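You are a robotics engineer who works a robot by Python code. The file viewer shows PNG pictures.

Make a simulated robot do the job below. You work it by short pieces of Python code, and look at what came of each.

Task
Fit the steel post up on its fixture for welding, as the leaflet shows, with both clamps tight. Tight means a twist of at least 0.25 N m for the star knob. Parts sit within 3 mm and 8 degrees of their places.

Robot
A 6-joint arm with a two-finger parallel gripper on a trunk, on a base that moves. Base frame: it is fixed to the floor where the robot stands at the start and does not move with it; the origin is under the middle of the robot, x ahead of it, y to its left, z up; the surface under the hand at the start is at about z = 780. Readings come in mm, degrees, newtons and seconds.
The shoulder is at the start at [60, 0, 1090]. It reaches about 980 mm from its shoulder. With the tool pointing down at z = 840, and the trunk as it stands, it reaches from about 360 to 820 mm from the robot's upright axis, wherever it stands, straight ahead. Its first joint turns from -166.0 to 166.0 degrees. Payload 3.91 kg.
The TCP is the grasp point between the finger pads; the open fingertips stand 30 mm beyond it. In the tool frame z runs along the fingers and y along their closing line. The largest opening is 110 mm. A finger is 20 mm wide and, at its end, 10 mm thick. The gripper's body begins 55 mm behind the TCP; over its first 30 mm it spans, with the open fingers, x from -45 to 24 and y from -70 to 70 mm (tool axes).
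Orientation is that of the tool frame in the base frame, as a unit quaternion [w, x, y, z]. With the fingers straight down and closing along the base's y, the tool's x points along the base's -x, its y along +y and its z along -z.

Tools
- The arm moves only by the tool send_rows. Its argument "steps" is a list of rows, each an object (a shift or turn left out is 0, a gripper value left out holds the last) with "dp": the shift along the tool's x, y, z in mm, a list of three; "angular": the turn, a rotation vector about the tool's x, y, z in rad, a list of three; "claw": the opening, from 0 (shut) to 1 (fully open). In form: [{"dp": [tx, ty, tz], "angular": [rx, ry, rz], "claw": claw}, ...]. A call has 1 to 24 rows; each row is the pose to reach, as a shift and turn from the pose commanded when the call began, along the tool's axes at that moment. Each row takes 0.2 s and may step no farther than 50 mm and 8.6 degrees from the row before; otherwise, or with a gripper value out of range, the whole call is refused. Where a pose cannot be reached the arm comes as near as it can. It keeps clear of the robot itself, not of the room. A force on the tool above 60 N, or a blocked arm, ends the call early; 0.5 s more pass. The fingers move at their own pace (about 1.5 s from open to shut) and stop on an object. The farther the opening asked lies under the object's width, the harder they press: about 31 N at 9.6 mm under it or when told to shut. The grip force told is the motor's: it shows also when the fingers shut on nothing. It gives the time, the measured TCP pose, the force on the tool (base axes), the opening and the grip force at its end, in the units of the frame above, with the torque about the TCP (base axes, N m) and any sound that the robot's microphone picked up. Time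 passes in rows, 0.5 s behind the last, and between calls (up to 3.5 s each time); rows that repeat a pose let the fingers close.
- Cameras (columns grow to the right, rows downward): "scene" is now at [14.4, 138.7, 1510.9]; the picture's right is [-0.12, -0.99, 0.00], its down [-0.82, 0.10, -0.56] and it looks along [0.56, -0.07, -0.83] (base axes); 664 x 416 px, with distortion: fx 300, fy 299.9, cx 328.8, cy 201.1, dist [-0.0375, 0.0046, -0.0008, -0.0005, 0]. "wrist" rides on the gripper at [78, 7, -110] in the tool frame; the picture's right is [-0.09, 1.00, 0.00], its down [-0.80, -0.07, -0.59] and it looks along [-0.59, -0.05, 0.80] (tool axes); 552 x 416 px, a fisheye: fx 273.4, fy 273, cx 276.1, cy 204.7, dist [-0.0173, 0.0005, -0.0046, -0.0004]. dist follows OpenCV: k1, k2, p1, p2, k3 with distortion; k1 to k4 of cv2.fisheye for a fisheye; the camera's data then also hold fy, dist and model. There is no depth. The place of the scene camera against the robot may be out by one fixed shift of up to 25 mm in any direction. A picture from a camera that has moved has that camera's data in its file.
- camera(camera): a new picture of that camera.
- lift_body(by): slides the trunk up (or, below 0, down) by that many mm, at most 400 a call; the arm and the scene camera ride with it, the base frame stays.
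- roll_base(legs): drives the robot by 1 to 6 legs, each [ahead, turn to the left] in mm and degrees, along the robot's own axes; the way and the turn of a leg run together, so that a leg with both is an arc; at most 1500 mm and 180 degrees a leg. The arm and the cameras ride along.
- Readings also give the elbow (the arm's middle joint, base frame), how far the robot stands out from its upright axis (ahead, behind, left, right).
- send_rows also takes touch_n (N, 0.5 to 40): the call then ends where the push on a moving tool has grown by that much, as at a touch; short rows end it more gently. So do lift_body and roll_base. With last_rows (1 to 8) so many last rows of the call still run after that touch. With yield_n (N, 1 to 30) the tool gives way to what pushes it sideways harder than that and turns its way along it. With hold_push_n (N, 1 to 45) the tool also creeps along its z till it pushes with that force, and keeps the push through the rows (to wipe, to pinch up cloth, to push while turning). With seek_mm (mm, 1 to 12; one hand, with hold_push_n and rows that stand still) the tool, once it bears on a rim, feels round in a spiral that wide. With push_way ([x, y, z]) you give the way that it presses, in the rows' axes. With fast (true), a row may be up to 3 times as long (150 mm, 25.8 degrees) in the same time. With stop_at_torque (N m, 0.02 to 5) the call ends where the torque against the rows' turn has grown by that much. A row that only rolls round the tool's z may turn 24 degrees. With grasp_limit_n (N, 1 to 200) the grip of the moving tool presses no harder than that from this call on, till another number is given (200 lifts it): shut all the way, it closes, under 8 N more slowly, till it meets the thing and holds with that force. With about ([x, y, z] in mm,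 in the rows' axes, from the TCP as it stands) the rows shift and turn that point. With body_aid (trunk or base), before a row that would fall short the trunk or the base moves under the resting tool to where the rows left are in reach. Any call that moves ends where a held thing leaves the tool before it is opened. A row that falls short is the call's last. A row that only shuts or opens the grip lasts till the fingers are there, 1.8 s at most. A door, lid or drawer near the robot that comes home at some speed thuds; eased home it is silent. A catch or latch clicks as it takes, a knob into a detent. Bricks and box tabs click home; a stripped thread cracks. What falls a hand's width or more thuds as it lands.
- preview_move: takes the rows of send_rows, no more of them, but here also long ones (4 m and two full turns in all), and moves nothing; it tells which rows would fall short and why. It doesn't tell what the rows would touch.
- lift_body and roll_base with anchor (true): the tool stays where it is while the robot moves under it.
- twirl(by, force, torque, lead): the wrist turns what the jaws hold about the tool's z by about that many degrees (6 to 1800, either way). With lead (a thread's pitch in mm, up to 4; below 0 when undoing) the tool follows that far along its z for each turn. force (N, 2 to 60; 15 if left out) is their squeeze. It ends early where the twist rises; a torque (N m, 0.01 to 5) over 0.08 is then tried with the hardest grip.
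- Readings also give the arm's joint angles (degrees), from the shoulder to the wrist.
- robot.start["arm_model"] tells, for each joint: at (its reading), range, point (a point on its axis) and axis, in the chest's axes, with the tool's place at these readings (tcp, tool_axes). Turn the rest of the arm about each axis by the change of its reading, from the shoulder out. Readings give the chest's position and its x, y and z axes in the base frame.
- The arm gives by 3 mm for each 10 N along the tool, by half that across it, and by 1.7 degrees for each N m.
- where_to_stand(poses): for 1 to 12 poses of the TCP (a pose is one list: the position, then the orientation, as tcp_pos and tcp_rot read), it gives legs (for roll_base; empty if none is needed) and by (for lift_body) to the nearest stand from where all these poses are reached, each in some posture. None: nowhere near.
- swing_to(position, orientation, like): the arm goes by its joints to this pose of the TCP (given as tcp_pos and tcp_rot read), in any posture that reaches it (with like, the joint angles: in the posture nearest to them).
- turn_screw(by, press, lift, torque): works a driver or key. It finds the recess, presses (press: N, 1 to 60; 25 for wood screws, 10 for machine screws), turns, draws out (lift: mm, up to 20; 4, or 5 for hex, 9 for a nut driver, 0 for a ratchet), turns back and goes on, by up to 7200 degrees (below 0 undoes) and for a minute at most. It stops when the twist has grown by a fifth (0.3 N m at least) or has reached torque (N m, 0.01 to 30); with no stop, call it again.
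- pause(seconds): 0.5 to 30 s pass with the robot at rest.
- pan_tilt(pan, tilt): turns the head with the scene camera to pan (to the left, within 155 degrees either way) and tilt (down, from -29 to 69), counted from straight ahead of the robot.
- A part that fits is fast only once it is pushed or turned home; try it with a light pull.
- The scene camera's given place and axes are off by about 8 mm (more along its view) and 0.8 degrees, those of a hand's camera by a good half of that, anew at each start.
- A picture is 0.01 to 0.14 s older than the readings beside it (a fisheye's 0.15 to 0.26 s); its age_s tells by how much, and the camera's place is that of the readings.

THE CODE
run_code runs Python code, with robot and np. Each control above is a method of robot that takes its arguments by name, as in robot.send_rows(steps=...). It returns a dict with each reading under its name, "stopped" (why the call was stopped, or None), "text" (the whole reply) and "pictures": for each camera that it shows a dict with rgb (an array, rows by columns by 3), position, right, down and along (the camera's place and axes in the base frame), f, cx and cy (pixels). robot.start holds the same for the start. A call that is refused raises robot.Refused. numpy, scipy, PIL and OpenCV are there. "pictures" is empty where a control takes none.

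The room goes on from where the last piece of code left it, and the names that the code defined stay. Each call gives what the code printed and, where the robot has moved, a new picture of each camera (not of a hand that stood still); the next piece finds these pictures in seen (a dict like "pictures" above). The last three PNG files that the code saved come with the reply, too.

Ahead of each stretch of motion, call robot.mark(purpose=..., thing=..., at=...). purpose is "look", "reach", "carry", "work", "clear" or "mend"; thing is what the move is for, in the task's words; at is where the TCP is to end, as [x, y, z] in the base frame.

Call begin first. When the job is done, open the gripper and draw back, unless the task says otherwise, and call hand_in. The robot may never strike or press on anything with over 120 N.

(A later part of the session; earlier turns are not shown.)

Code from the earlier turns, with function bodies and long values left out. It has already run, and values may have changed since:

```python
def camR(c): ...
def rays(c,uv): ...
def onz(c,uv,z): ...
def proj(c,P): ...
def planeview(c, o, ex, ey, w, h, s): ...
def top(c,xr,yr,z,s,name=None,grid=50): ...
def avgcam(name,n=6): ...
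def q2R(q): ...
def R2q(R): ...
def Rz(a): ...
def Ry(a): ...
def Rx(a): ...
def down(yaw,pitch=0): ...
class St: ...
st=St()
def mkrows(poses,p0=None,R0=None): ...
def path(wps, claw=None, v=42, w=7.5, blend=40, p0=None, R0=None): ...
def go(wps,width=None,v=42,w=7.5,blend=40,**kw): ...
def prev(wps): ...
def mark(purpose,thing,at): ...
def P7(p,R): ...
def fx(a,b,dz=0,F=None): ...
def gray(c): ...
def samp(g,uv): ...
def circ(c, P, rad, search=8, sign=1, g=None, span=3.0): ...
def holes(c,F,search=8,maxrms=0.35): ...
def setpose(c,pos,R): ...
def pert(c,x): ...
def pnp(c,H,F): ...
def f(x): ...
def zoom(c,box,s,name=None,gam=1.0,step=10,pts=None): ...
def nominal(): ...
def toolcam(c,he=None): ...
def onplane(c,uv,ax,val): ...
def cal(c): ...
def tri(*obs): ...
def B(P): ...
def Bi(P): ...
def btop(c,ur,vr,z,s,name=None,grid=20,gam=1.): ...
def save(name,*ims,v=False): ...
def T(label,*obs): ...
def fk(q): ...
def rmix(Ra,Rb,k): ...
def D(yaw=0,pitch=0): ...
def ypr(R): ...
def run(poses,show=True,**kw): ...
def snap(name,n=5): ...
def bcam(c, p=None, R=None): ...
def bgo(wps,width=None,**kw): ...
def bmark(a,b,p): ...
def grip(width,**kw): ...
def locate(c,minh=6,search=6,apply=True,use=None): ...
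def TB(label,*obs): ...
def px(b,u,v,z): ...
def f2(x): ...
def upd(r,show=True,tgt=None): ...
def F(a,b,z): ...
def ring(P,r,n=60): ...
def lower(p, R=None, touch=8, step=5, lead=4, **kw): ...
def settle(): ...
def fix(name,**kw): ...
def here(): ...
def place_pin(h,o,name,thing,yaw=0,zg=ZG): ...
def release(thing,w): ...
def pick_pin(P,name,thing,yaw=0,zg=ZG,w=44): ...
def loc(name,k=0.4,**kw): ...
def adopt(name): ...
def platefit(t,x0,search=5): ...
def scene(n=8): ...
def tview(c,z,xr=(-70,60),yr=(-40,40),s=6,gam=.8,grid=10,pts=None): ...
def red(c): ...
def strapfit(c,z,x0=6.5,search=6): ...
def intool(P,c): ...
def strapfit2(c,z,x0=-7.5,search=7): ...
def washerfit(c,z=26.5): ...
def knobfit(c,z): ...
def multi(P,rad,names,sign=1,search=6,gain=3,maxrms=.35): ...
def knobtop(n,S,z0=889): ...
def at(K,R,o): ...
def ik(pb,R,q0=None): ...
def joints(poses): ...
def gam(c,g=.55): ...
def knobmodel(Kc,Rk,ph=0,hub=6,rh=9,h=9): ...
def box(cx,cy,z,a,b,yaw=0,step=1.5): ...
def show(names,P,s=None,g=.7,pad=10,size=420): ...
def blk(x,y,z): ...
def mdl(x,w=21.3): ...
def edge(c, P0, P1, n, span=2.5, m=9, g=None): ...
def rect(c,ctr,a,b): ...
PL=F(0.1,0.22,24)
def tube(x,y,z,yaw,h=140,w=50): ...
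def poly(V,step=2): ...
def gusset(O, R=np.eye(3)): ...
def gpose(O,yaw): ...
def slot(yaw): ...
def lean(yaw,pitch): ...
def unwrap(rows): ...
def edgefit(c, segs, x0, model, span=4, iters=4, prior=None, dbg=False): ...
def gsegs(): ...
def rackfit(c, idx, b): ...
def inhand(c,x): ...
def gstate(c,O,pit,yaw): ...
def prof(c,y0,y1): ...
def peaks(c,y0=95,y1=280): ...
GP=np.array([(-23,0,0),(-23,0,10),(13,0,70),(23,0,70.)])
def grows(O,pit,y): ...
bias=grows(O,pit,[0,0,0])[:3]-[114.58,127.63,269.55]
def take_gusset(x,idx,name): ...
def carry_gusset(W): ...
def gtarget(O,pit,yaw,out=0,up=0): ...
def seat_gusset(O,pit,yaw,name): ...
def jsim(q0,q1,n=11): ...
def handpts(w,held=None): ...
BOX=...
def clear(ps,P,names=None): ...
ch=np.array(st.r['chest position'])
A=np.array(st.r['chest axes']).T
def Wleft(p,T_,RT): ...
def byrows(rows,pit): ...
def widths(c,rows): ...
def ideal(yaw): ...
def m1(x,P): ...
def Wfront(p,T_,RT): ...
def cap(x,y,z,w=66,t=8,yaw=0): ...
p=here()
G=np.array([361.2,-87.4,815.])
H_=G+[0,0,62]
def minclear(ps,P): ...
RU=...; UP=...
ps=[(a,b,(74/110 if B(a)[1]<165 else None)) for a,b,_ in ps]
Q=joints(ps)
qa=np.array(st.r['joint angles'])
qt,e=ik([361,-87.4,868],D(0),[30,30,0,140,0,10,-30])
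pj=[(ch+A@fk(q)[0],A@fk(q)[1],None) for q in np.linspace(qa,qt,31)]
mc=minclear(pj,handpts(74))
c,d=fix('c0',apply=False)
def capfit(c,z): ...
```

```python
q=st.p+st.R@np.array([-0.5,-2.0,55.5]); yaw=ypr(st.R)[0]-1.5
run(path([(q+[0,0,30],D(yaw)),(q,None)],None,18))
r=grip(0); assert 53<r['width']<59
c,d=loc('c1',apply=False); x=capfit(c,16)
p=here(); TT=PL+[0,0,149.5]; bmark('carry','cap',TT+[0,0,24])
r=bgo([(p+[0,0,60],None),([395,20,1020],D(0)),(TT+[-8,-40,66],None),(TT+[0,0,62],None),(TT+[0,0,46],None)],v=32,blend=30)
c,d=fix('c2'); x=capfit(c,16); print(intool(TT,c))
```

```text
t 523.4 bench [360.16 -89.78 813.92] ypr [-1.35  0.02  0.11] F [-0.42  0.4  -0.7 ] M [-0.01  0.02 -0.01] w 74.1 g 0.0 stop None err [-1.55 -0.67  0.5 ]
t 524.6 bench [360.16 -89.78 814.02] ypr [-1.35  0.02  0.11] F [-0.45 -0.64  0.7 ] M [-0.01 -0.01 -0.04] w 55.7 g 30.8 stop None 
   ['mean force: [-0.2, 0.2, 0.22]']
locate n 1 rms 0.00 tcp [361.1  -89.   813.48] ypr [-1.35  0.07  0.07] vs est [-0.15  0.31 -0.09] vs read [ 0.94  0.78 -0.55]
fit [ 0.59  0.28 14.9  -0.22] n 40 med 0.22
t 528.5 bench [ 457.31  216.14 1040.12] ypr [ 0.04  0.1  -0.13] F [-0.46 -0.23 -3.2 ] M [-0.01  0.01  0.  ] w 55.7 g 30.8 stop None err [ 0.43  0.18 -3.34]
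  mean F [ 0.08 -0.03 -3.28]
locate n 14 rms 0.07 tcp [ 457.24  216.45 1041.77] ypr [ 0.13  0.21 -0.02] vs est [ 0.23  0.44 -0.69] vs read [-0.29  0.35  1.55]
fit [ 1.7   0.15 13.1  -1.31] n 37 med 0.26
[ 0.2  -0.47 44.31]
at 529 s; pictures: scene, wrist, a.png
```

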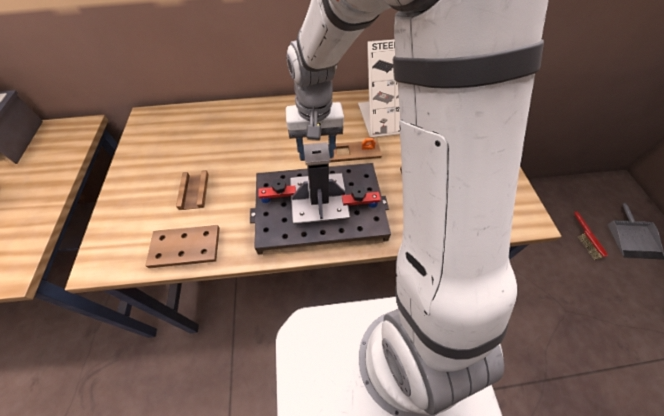

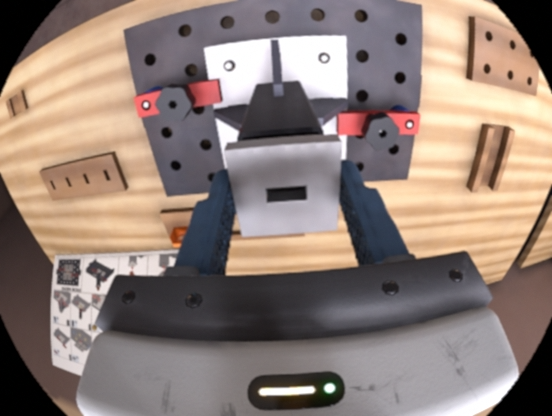

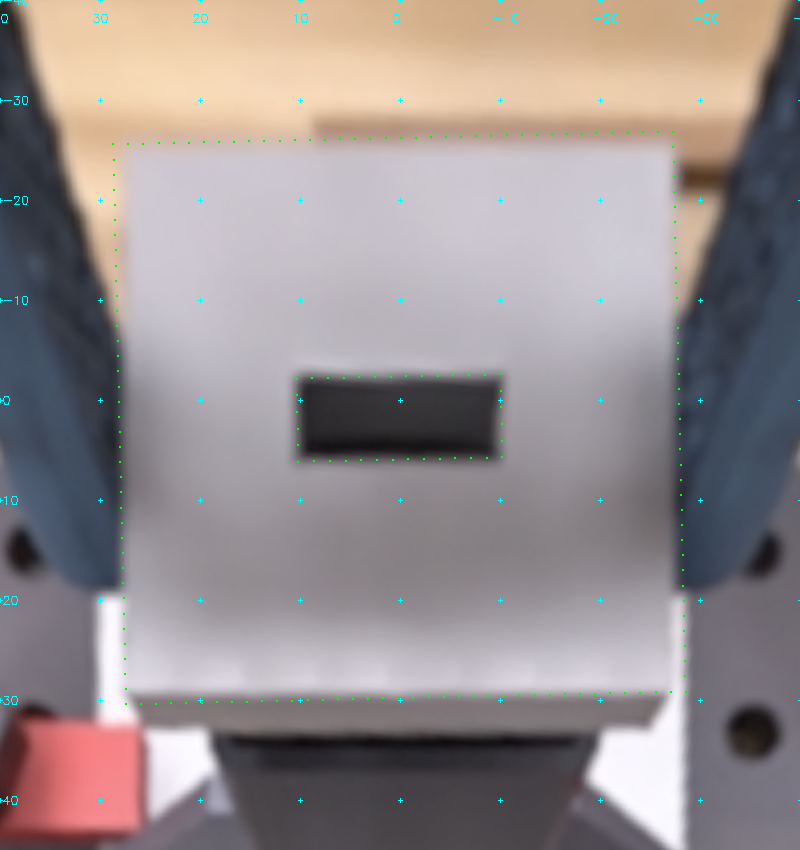

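```python
r=lower(TT+[0.2,-0.45,20.5],D(0),touch=8,step=3,lead=1)
c,d=fix('c3'); print(intool(TT,c))
save('a.png',tview(c,15.4,(-40,45),(-40,40),10,pts=intool(np.r_[box(*(TT+[0,0,8]),56,56),box(*(TT+[0,0,8]),8.3,20.4)],c)))
def eye(O,yaw=0):
    o=[(-20,0),(20,0),(20,24),(9,38),(-9,38),(-20,24)]
    P=np.vstack([poly([(s*4,a,b) for a,b in o],2.5) for s in (-1,1)]+[np.c_[np.full(24,-4),ring([0,22,0],8,24)[:,:2]]])
    return P@Rz(yaw).T+O
P=eye([672,45,790])
save('b.png',save(None,*show(['W2','gd0','gc1','b0'],P,g=.8,size=400,pad=15)),save(None,*show(['m2','t5','gc_','gd1'],P,g=.8,size=400,pad=15)),v=True)
```

```text
t 531.5 bench [ 456.39  216.16 1022.24] ypr [ 0.04 -0.02 -0.11] F [-0.29 -0.08 -0.9 ] M [ 0.01 -0.02 -0.01] w 55.7 g 31.0 stop stopped in row 9: the force on the tool changed by as much as was asked; the commanded pose now lies on the row's line, as far along as the tool got 
   ["stopped in row 9: the force on the tool changed by as much as was asked; the commanded pose now lies on the row's line, as far along as the tool got"]
  mean F [ 0.13 -0.13 -2.27]
locate n 14 rms 0.07 tcp [ 457.35  216.1  1022.74] ypr [ 0.14  0.1  -0.01] vs est [ 0.96 -0.06  0.5 ] vs read [ 0.96 -0.06  0.5 ]
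[ 0.44 -0.13 25.28]
at 532 s; pictures: scene, wrist, a.png, b.png
```

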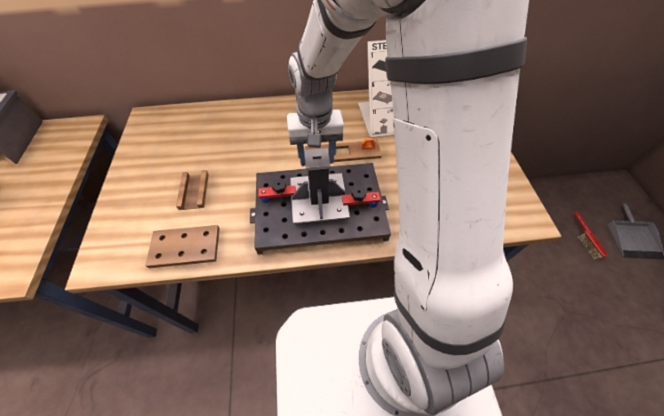

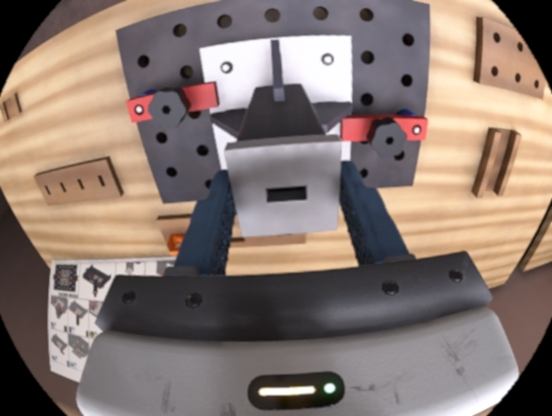

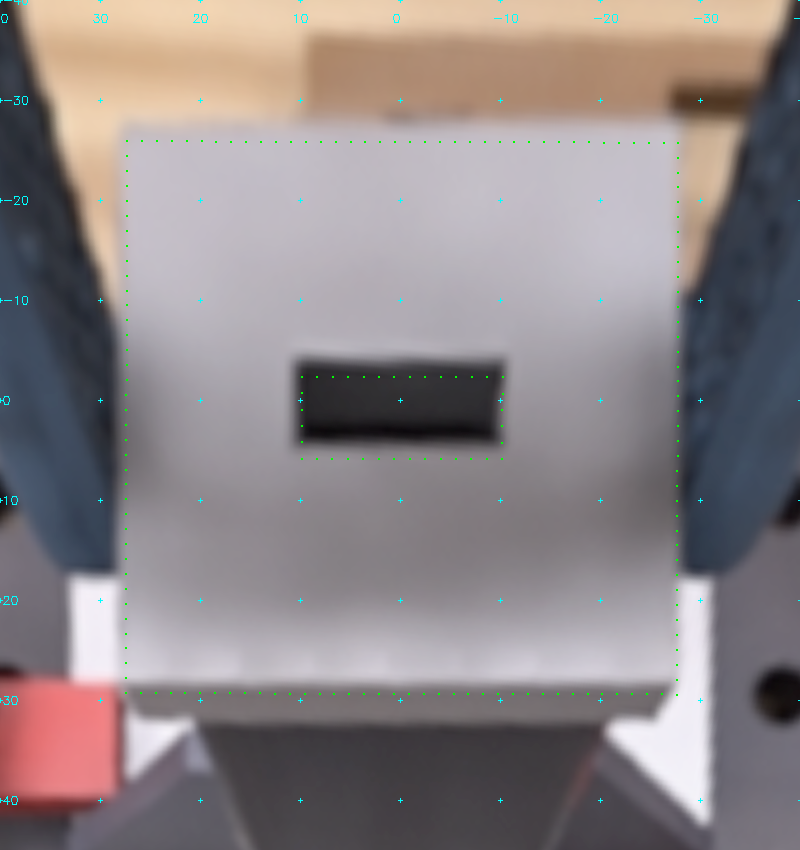

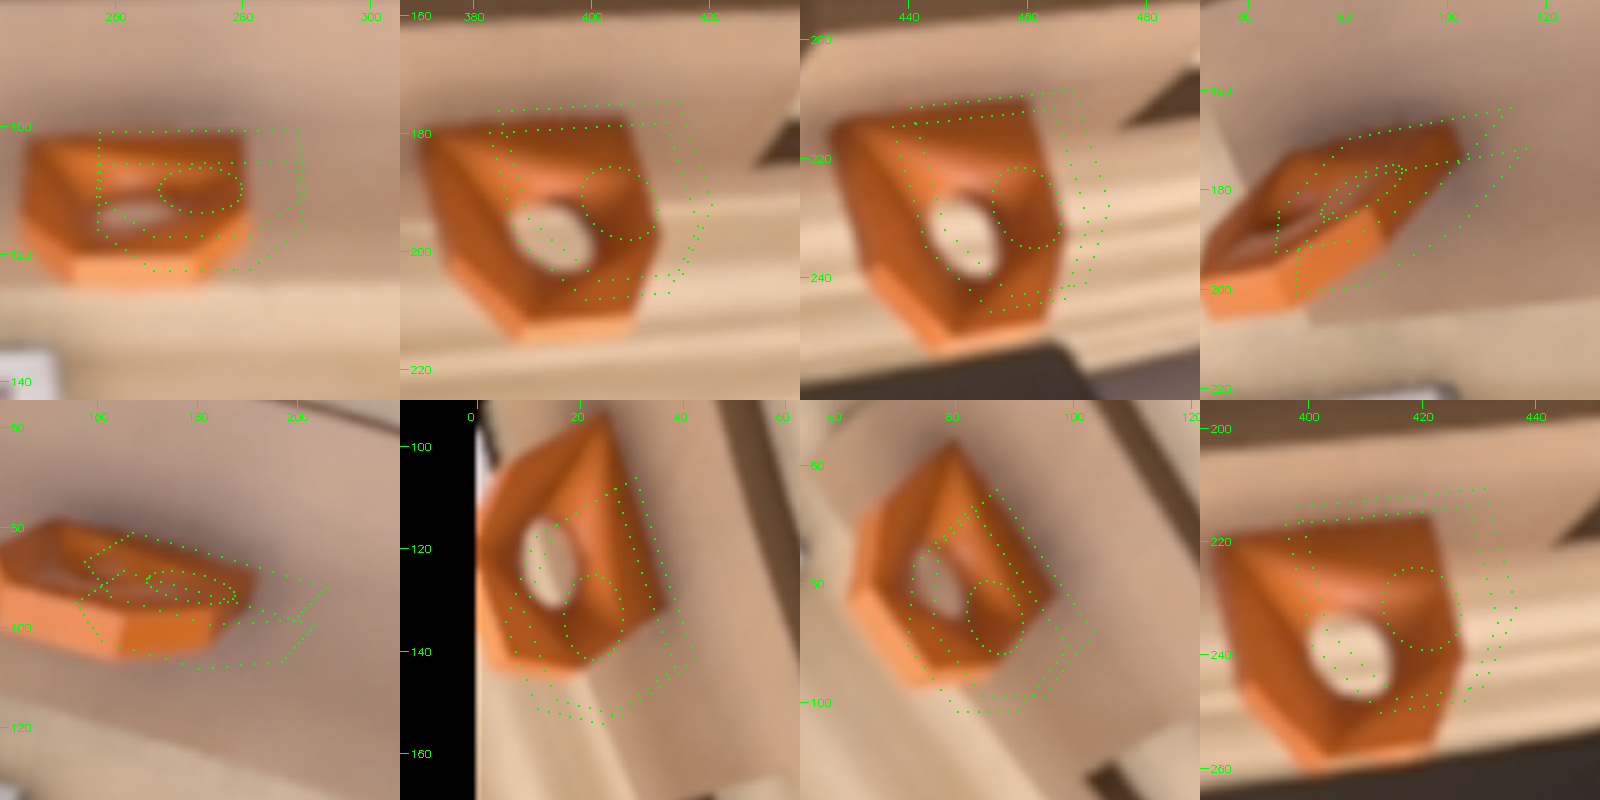

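```python
release('cap',70)
c,d=fix('c4'); 
def m4(x,P): return x[:3]+P@Rz(x[3]).T
h=28; CSEG=[((h,-h,0),(h,h,0)),((-h,-h,0),(-h,h,0)),((4.15,-10.2,0),(4.15,10.2,0)),((-4.15,-10.2,0),(-4.15,10.2,0)),((4.15,10.2,0),(-4.15,10.2,0)),((4.15,-10.2,0),(-4.15,-10.2,0))]+[((33,s,0),(-33,s,0)) for s in (-h,h)]
CAPX=edgefit(d,CSEG,np.r_[TT+[0,0,9.5],0],m4); print(CAPX[:3]-PL)
def eye(O,yaw=0):
    o=[(-22,0),(22,0),(22,28),(11,44),(-11,44),(-22,28)]
    P=np.vstack([poly([(s*4,a,b) for a,b in o],2.5) for s in (-1,1)]+[np.c_[np.full(24,-4),ring([0,25,0],9,24)[:,:2]]])
    return P@Rz(yaw).T+O
p=here(); G=np.array([672,32.5,826.]); bmark('reach','lifting eye',G)
bgo([(p+[0,0,38],None),(p+[55,-45,42],None),(G+[-25,22,130],D(0)),(G+[0,0,80],None),(G+[0,0,48],None)],blend=18)
c,d=fix('e0',apply=False)
save('a.png',*show([bcam(c,st.mp),'gd0','W2'],eye([672,32.5,790]),size=520,g=.8))
```

```text
t 532.8 bench [ 456.97  216.19 1022.24] ypr [ 0.04 -0.02 -0.11] F [ 0.65  0.28 -0.3 ] M [-0.01  0.02  0.04] w 69.7 g 0.0 stop None 
   ['mean force: [-0.35, -0.29, -0.67]']
  mean F [ 0.03 -0.2  -0.33]
locate n 14 rms 0.07 tcp [ 457.59  216.22 1022.44] ypr [ 0.13  0.13 -0.04] vs est [ 0.24  0.12 -0.3 ] vs read [0.62 0.03 0.3 ]
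fit [ 456.88  216.31 1007.68    0.37] n 39 med 0.10
[  0.     0.35 159.72]
t 536.2 bench [672.82  31.76 876.46] ypr [-0.3  -0.11  0.02] F [-0.18  0.26  0.3 ] M [-0.01 -0.01  0.01] w 69.7 g 0.0 stop None err [ 0.82 -0.74  2.46]
  mean F [ 0.1  -0.37  0.17]
no fix IndexError
at 537 s; pictures: scene, wrist, a.png
```

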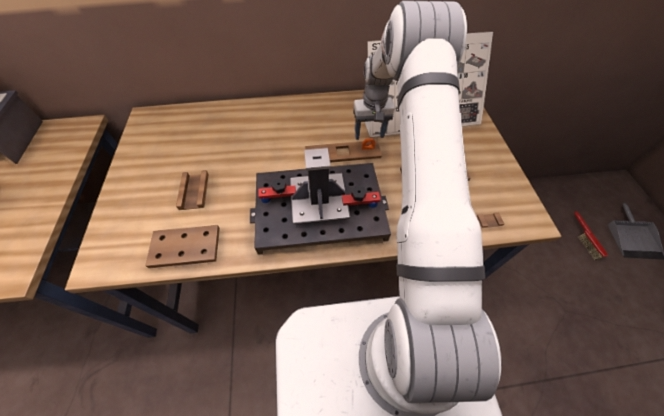

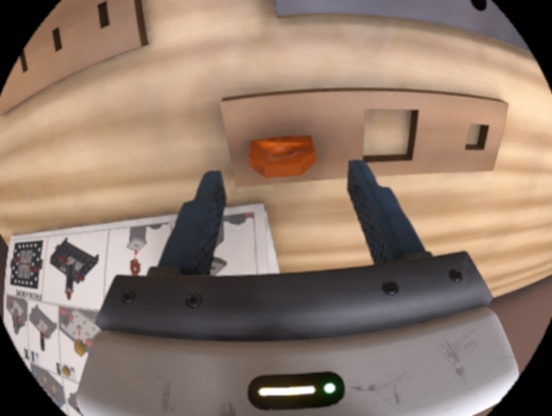

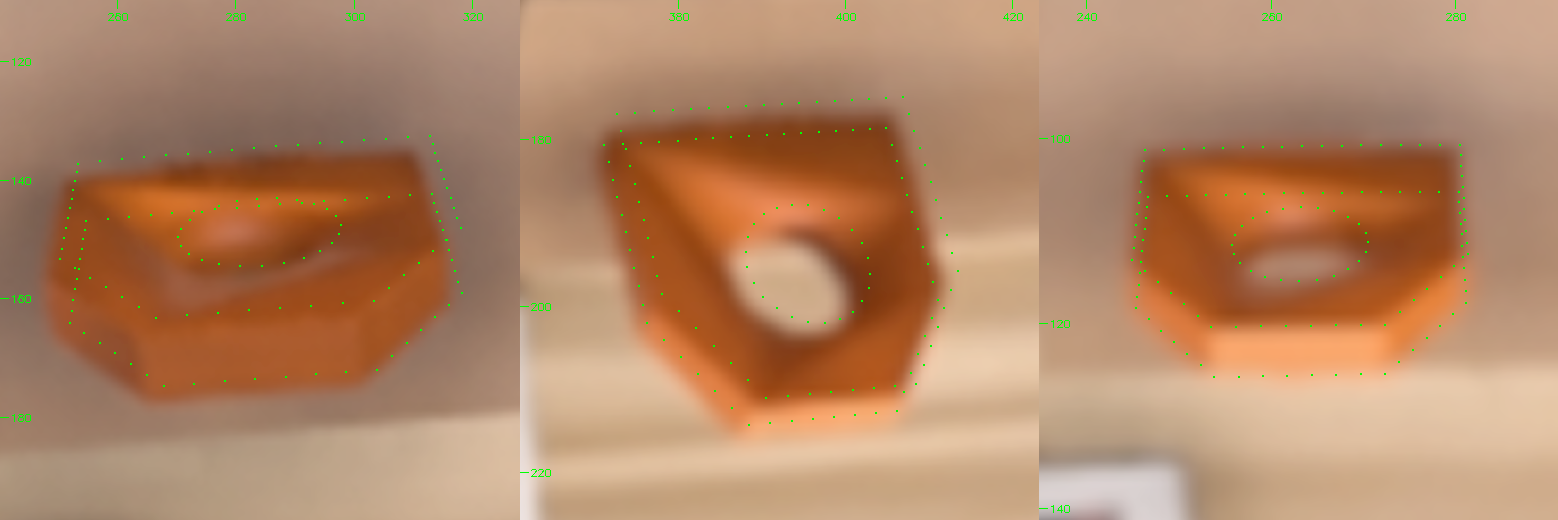

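```python
st.p=st.mp.copy()
bgo([([673.8,30.8,850],D(0)),([673.8,30.8,825],D(0))],58,v=16)
r=grip(0); assert 41<r['width']<47
c,d=fix('e1',apply=False)
ESEG=[((-4,-22,0),(-4,22,0)),((-4,-11,44),(-4,11,44)),((4,-11,44),(4,11,44))]+[((-4,s*22,0),(-4,s*22,28)) for s in(-1,1)]+[((4,s*22,28),(4,s*11,44)) for s in(-1,1)]+[((4,s*22,28),(-4,s*22,28)) for s in(-1,1)]
def me(x,P): return x[:3]+(P@(Rz(x[3])@Ry(x[4])).T)*[-1,1,-1]
xe=edgefit(toolcam(c),ESEG,np.array([0,0,35,0,0.]),me,span=6,prior=np.array([.01,.01,.01,.01,3]))
save('a.png',*show([toolcam(c)],me(xe,eye([0,0,0])),size=900,g=.7))
```

```text
t 538.1 bench [673.63  29.59 823.16] ypr [-0.3  -0.13 -0.1 ] F [ 0.08 -0.29 -0.1 ] M [-0.01  0.02  0.01] w 58.0 g 0.0 stop None err [-0.17 -1.21 -1.84]
t 539.3 bench [673.74  29.93 823.26] ypr [-0.3  -0.13 -0.1 ] F [ 1.01 -0.65  0.4 ] M [ 0.01 -0.02  0.01] w 43.8 g 30.9 stop None 
   ['mean force: [0.44, -0.06, 0.05]']
  mean F [ 0.18 -0.    0.01]
no fix IndexError
fit [ 2.02  0.24 32.39 -0.01  1.11] n 37 med 0.19
at 540 s; pictures: scene, wrist, a.png
```

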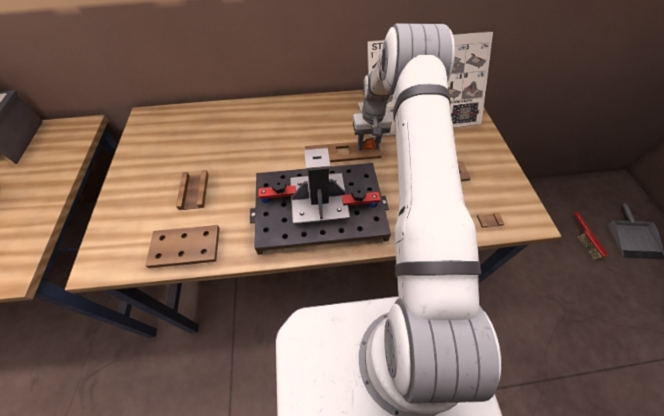

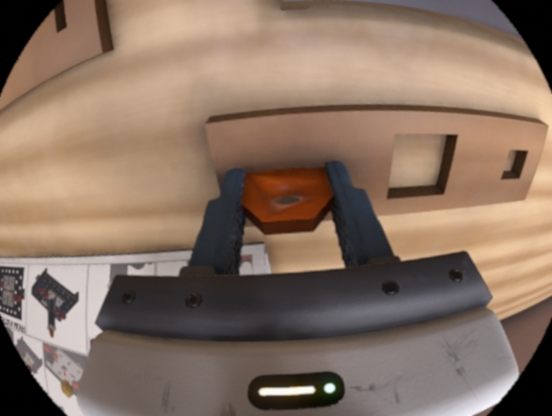

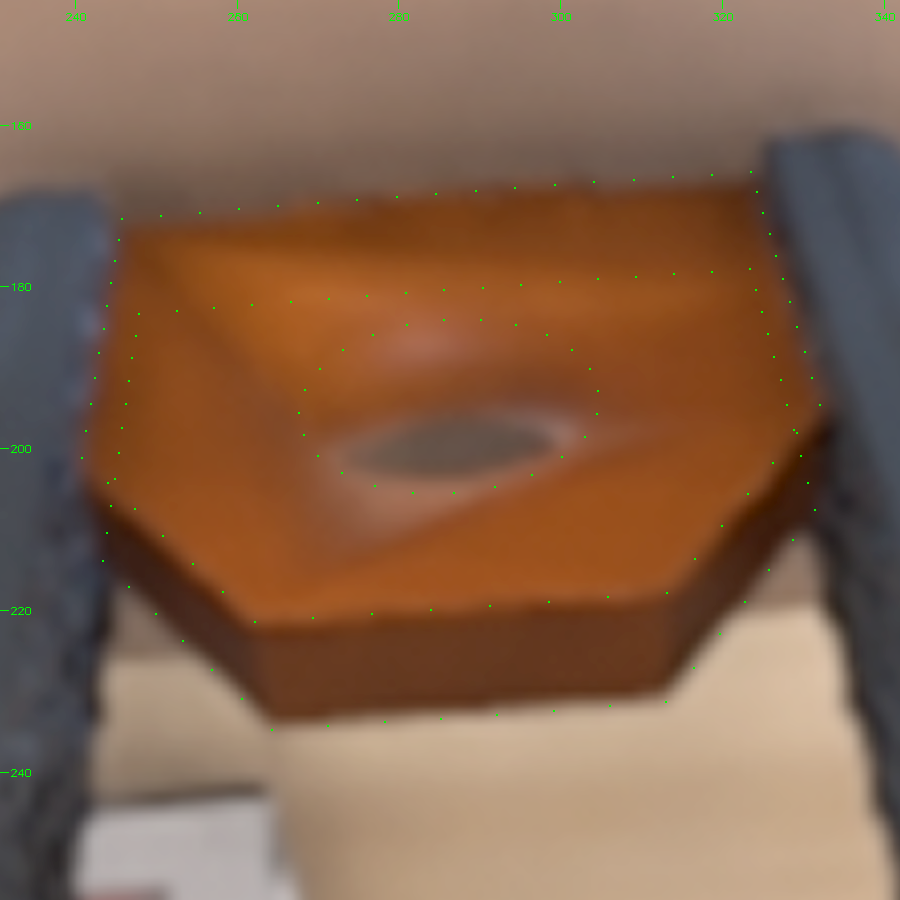

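```python
st.p=(st.p+st.mp)/2; p=here(); q=CAPX[:3]+[1.4,-0.2,0]; bmark('carry','lifting eye',q+[0,0,33])
W=[(p+[0,0,70],None),([600,95,1045],D(0.3)),(q+[28,-24,72],None),(q+[0,0,66],None),(q+[0,0,50],None)]
ps=[(st.p+[0,0,z],st.R,None) for z in (3,9)]+path([(Bi(a),b) for a,b in W],None,blend=25,v=34,p0=st.p+[0,0,9]); print(len(ps))
r=run(ps)
c,d=fix('e2')
xe2=edgefit(toolcam(c),ESEG,xe,me,span=8,prior=np.array([.01,.01,.01,.01,3]))
print(intool(CAPX[:3],c))
save('a.png',zoom(c,(215,115,355,255),7,gam=.7,pts=np.r_[proj(toolcam(c),me(xe,eye([0,0,0]))),proj(d,box(*CAPX[:3],56,56,CAPX[3])),proj(d,box(*CAPX[:3],8.3,20.4,CAPX[3]))]))
```

```text
17
t 543.6 bench [ 456.97  215.61 1057.46] ypr [-0.07 -0.13 -0.1 ] F [ 0.65 -0.86 -0.8 ] M [ 0.02  0.01 -0.03] w 43.6 g 30.8 stop None err [-1.31 -0.49 -0.22]
  mean F [ 0.17  0.36 -0.95]
locate n 17 rms 0.07 tcp [ 456.35  216.61 1057.02] ypr [ 0.14 -0.19  0.08] vs est [-1.54  0.66 -0.6 ] vs read [-0.58  1.22 -0.55]
fit [ 2.12  0.19 37.22  0.    1.11] n 34 med 0.19
[-0.37 -0.38 49.34]
at 544 s; pictures: scene, wrist, a.png
```

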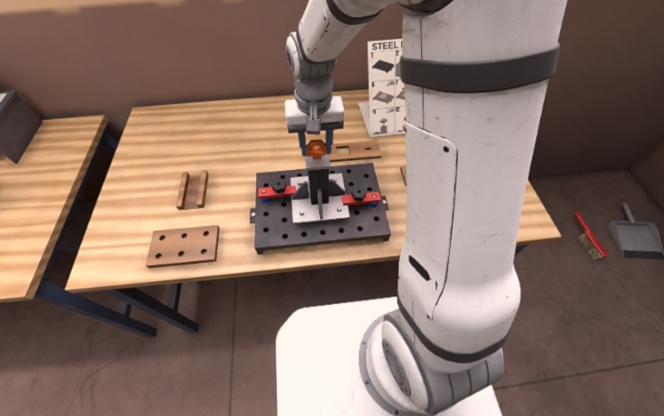

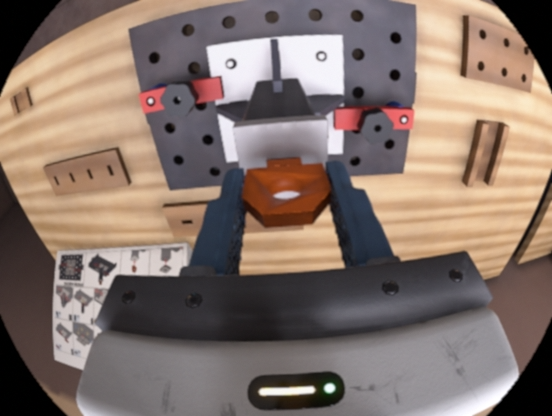

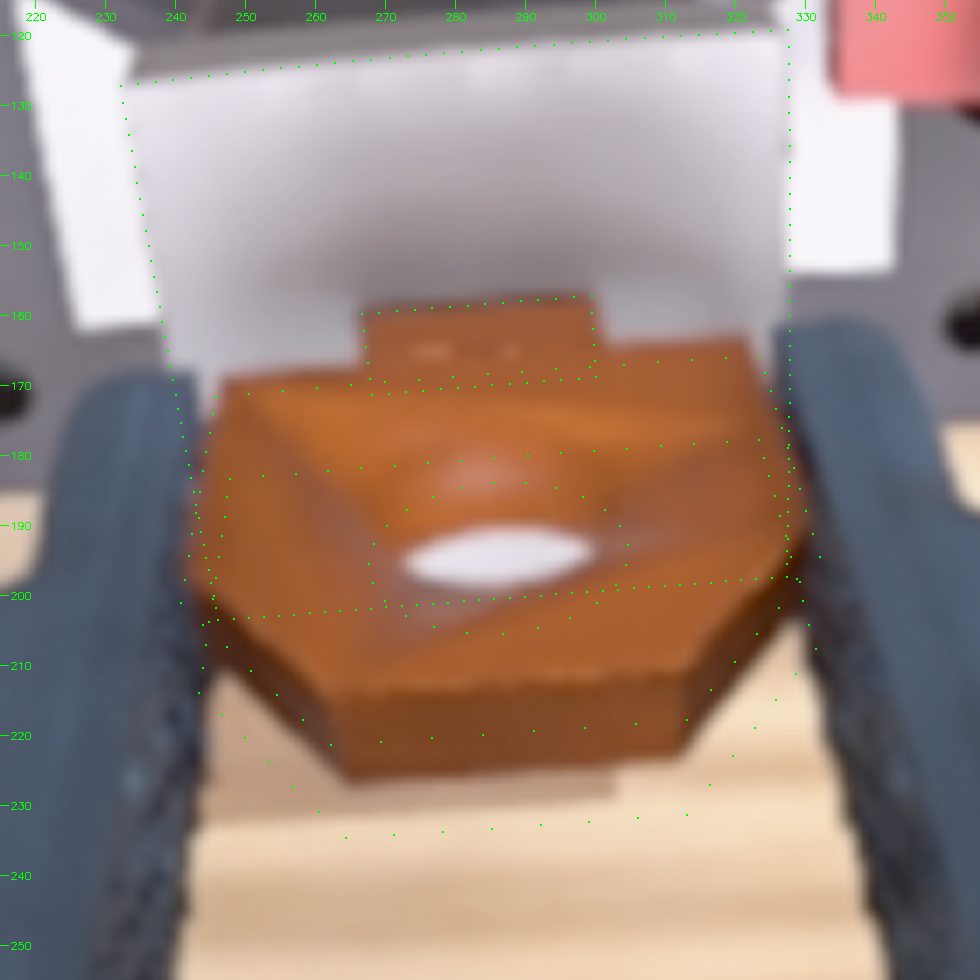

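```python
r=lower(CAPX[:3]+[1.7,-0.2,35],D(0.3),touch=6,step=2,lead=0)
c,d=fix('e3'); print(intool(CAPX[:3],c))
xe3=edgefit(toolcam(c),ESEG,xe2,me,span=6,prior=np.array([.01,.01,.01,.01,3]))
save('a.png',zoom(c,(215,115,355,255),7,gam=.7,pts=np.r_[proj(d,eye(CAPX[:3])),proj(d,box(*CAPX[:3],56,56,CAPX[3]))]))
```

```text
t 546.1 bench [ 459.54  215.32 1043.64] ypr [0.38 0.   0.  ] F [-1.48  0.11  3.7 ] M [ 0.03  0.03 -0.02] w 43.6 g 30.9 stop None err [ 0.97 -0.78  0.97]
  mean F [-1.6  -0.26  2.98]
locate n 16 rms 0.07 tcp [ 458.81  216.45 1044.08] ypr [0.52 0.16 0.1 ] vs est [-0.06  0.58  1.11] vs read [-0.86  1.2   0.44]
[ 1.83 -0.2  36.41]
fit [ 2.03  0.19 37.34  0.11  1.11] n 37 med 0.17
at 547 s; pictures: scene, wrist, a.png
```

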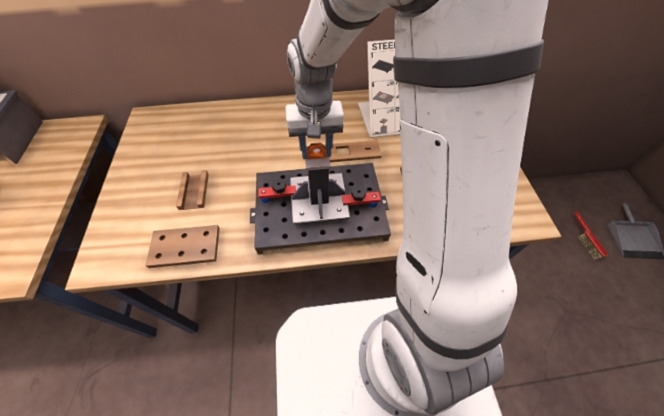

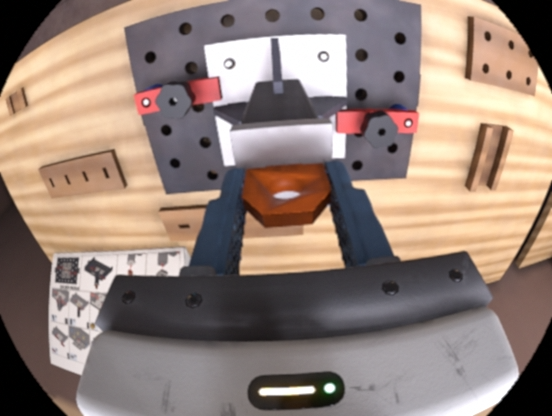

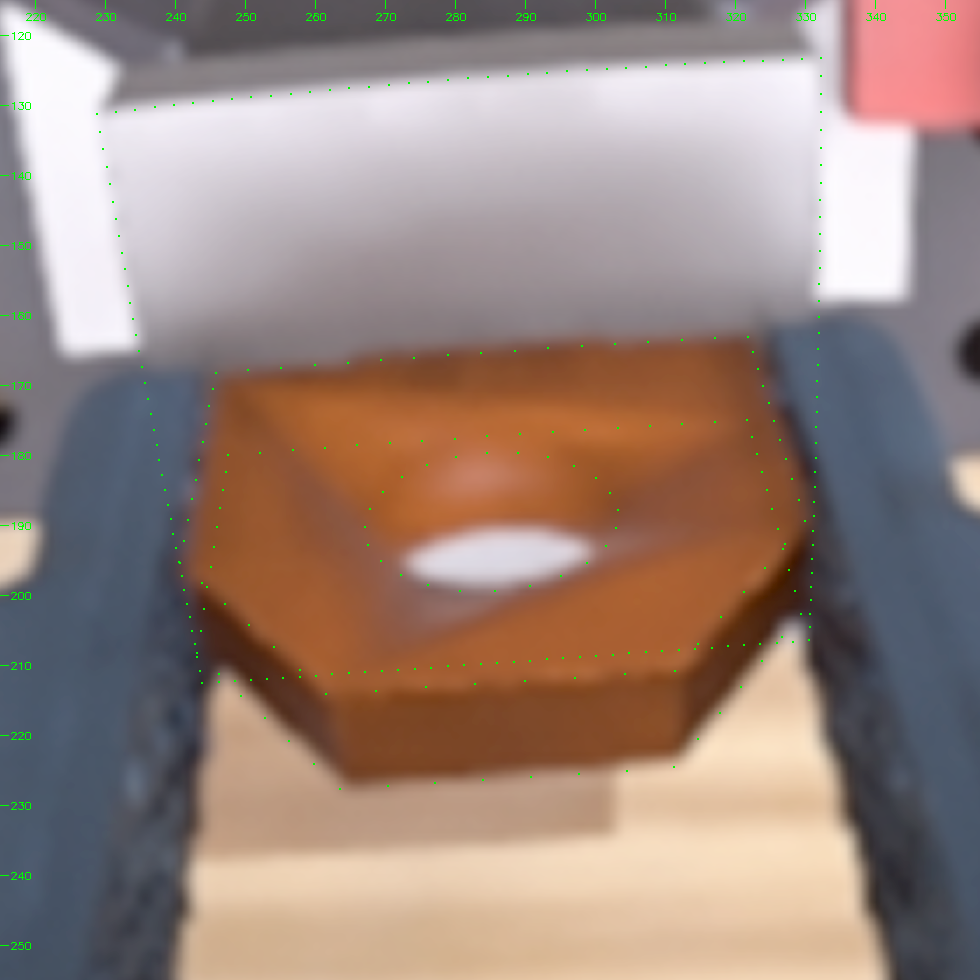

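```python
release('lifting eye',66)
p=here(); E=np.array([450,30,1050.]); bmark('clear','steel post',E)
ps=path([(Bi(p+[0,0,52]),None),(Bi(p+[0,-70,66]),D(15,8)),(Bi(E),D(72,42))],None,blend=18)
ps=[(a,b,(1.0 if i>2 else None)) for i,(a,b,_) in enumerate(ps)]
BOX['eye']=(CAPX[:3]+[-4,-22,0],CAPX[:3]+[4,22,44]); BOX['cap']=(CAPX[:3]+[-28,-28,-10],CAPX[:3]+[28,28,0])
Q=joints(ps); clear(ps,handpts(66),['eye']); clear(ps,handpts(110),['eye'])
assert minclear(ps,handpts(110))['eye']>8 and minclear(ps,handpts(66))['eye']>8
run(ps)
c,d=fix('end'); c=snap('end2',12); d=dict(d,rgb=c['rgb'])
S=scene(12)
def strap(s): return np.r_[box(*F(25*s,112.5*s,36),26,101,0,4)]
ALL=np.r_[tube(*PL,0,150),ideal(0),ideal(90),ideal(180),eye(PL+[0,0,160]),box(*(PL+[0,0,160]),56,56,0,3),strap(1),strap(-1)]
im=zoom(d,(170,0,410,280),4.5,gam=.7); save('a.png',im[::-1,::-1].copy())
save('b.png',zoom(d,(170,0,410,280),4.5,gam=.7,pts=proj(d,ALL))[::-1,::-1].copy())
save('c.png',zoom(S,(240,125,400,260),7,gam=.8))
```

```text
t 547.4 bench [ 459.61  216.95 1041.32] ypr [ 0.38  0.11 -0.02] F [-0.09 -0.44 -0.1 ] M [ 0.02  0.04 -0.02] w 65.8 g 0.0 stop None 
   ['mean force: [-0.74, 0.04, 0.94]']
min [ -14.24    8.64   -0.    115.38    0.06   34.84 -138.38    0.  ] 
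max [ 28.25  23.59   0.   127.6   52.14  56.89  13.67   0.  ] 
step [ 4.06  2.91  0.    2.52  9.18  4.62 17.23  0.  ] 
end [  28.25   23.59    0.    121.99   51.86   56.89 -138.38    0.  ]
eye [11, 12, 20, 26, 28, 30, 36, 46, 58, 71, 85, 99, 114, 125, 130]
eye [33, 32, 21, 26, 26, 26, 27, 36, 49, 63, 80, 96, 113, 124, 130]
t 550.9 bench [ 448.66   29.78 1048.52] ypr [ 72.05 -41.64  -0.5 ] F [-0.16 -0.56  0.4 ] M [-0.02  0.05  0.04] w 110.1 g 0.1 stop None err [-1.34 -0.22 -1.48]
  mean F [-0.02 -0.12  0.18]
locate n 13 rms 0.10 tcp [ 450.01   29.82 1048.05] ypr [ 72.26 -41.79  -0.18] vs est [ 0.41 -0.11 -1.5 ] vs read [ 1.2   0.21 -0.07]
scene 19 [ 1.45 -2.2   0.03 -0.11 -0.14  0.02] 0.0595737682426176
at 551 s; pictures: scene, wrist, a.png, b.png, c.png
```

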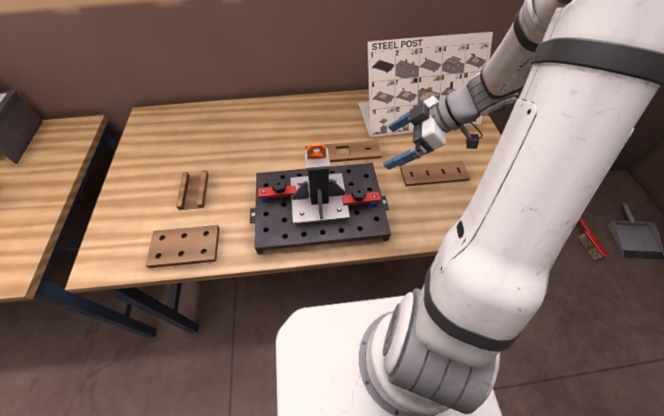

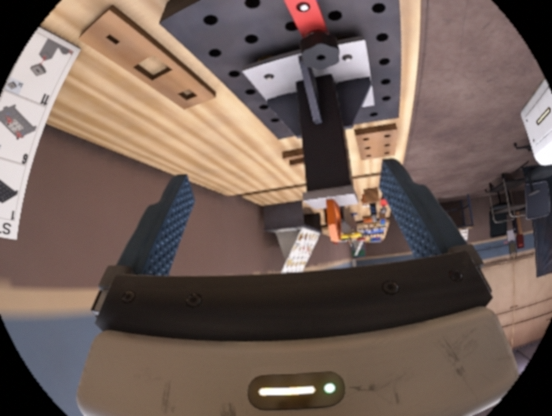

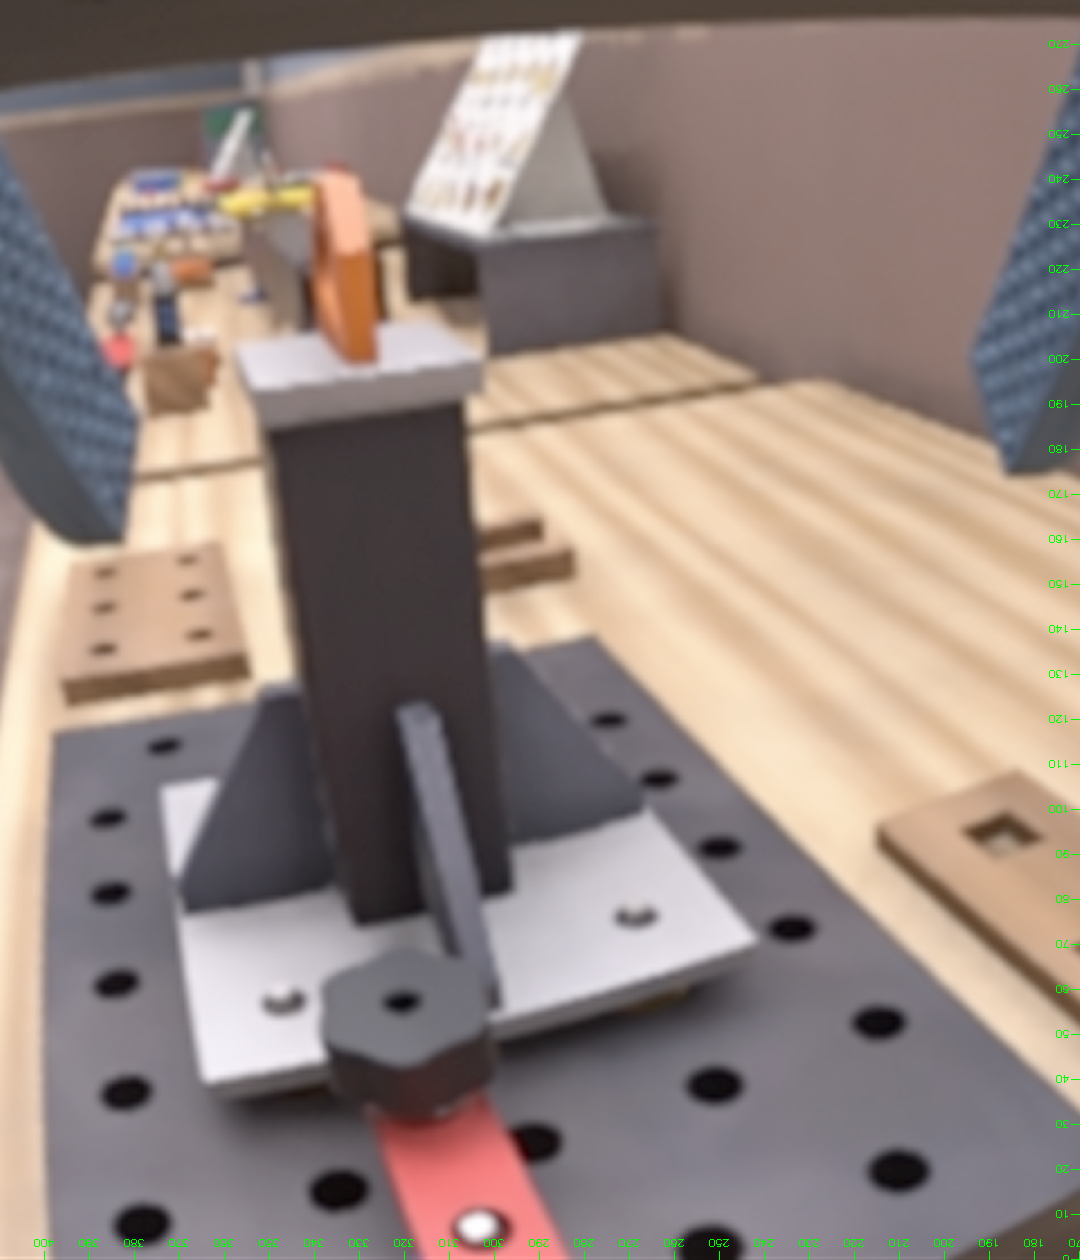

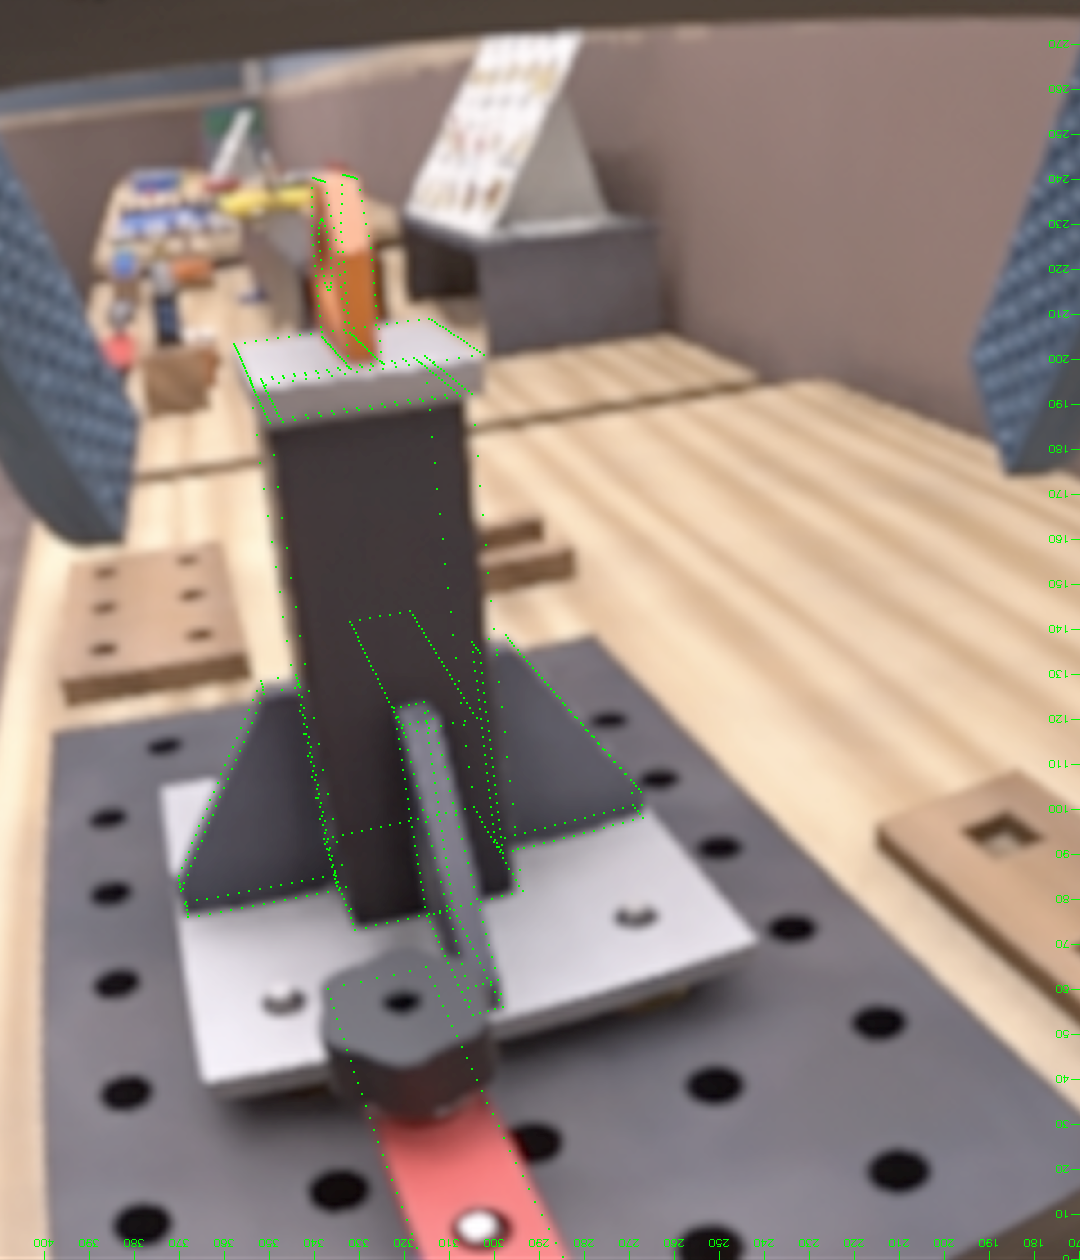

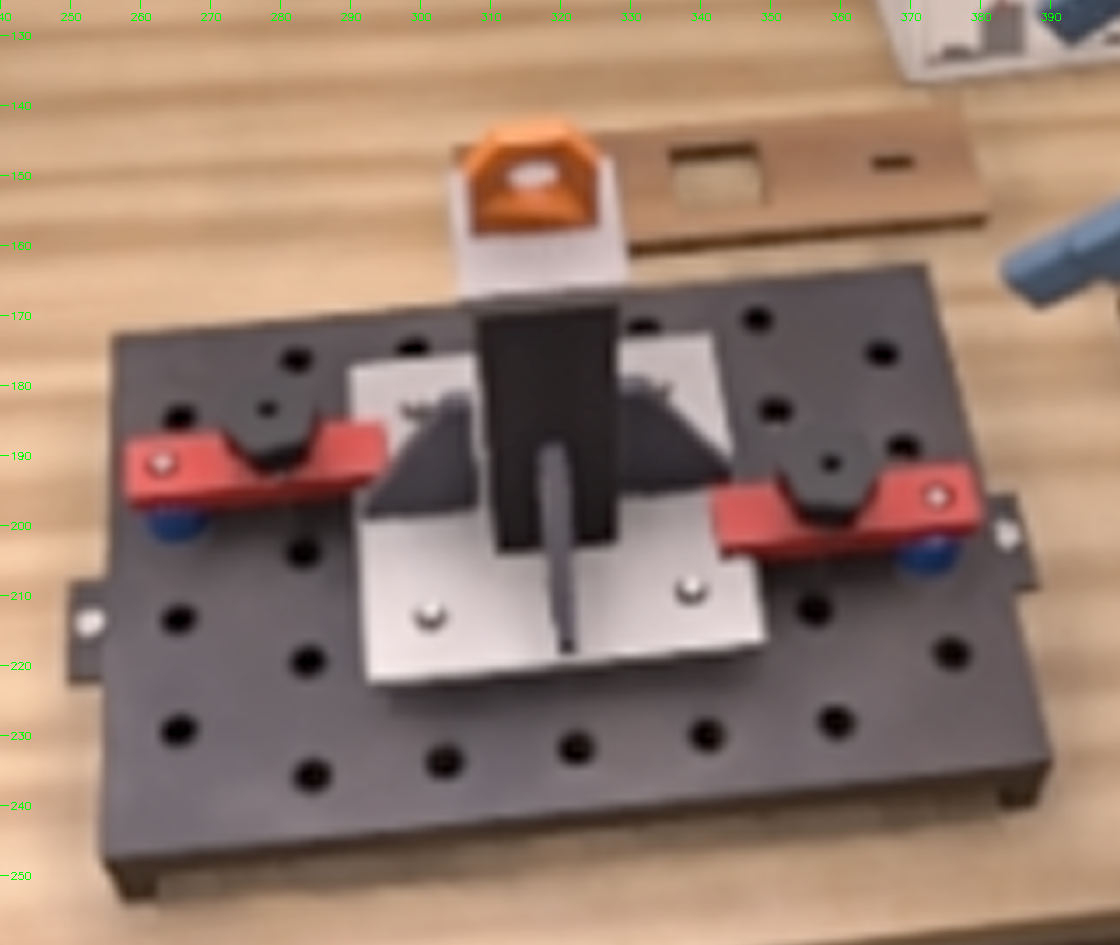

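```python
ims=[]
for n in ('ga4','gd4'):
    for s_ in (1,-1):
        P=np.r_[ring(F(25*s_,105*s_,40),13,30),ring(F(25*s_,105*s_,40),9,20),ring(F(25*s_,105*s_,64.5),4,12),ring(F(25*s_,105*s_,64.5),20,6)]
        ims+=[i[::-1,::-1].copy() for i in show([n],P,size=400,g=.5,pad=14)]
save('a.png',*ims)
save('b.png',*show([S,'c2'],np.r_[ideal(-90),ideal(90),ideal(0)],size=780,g=.6))
```

```text
at 551 s; pictures: a.png, b.png
```

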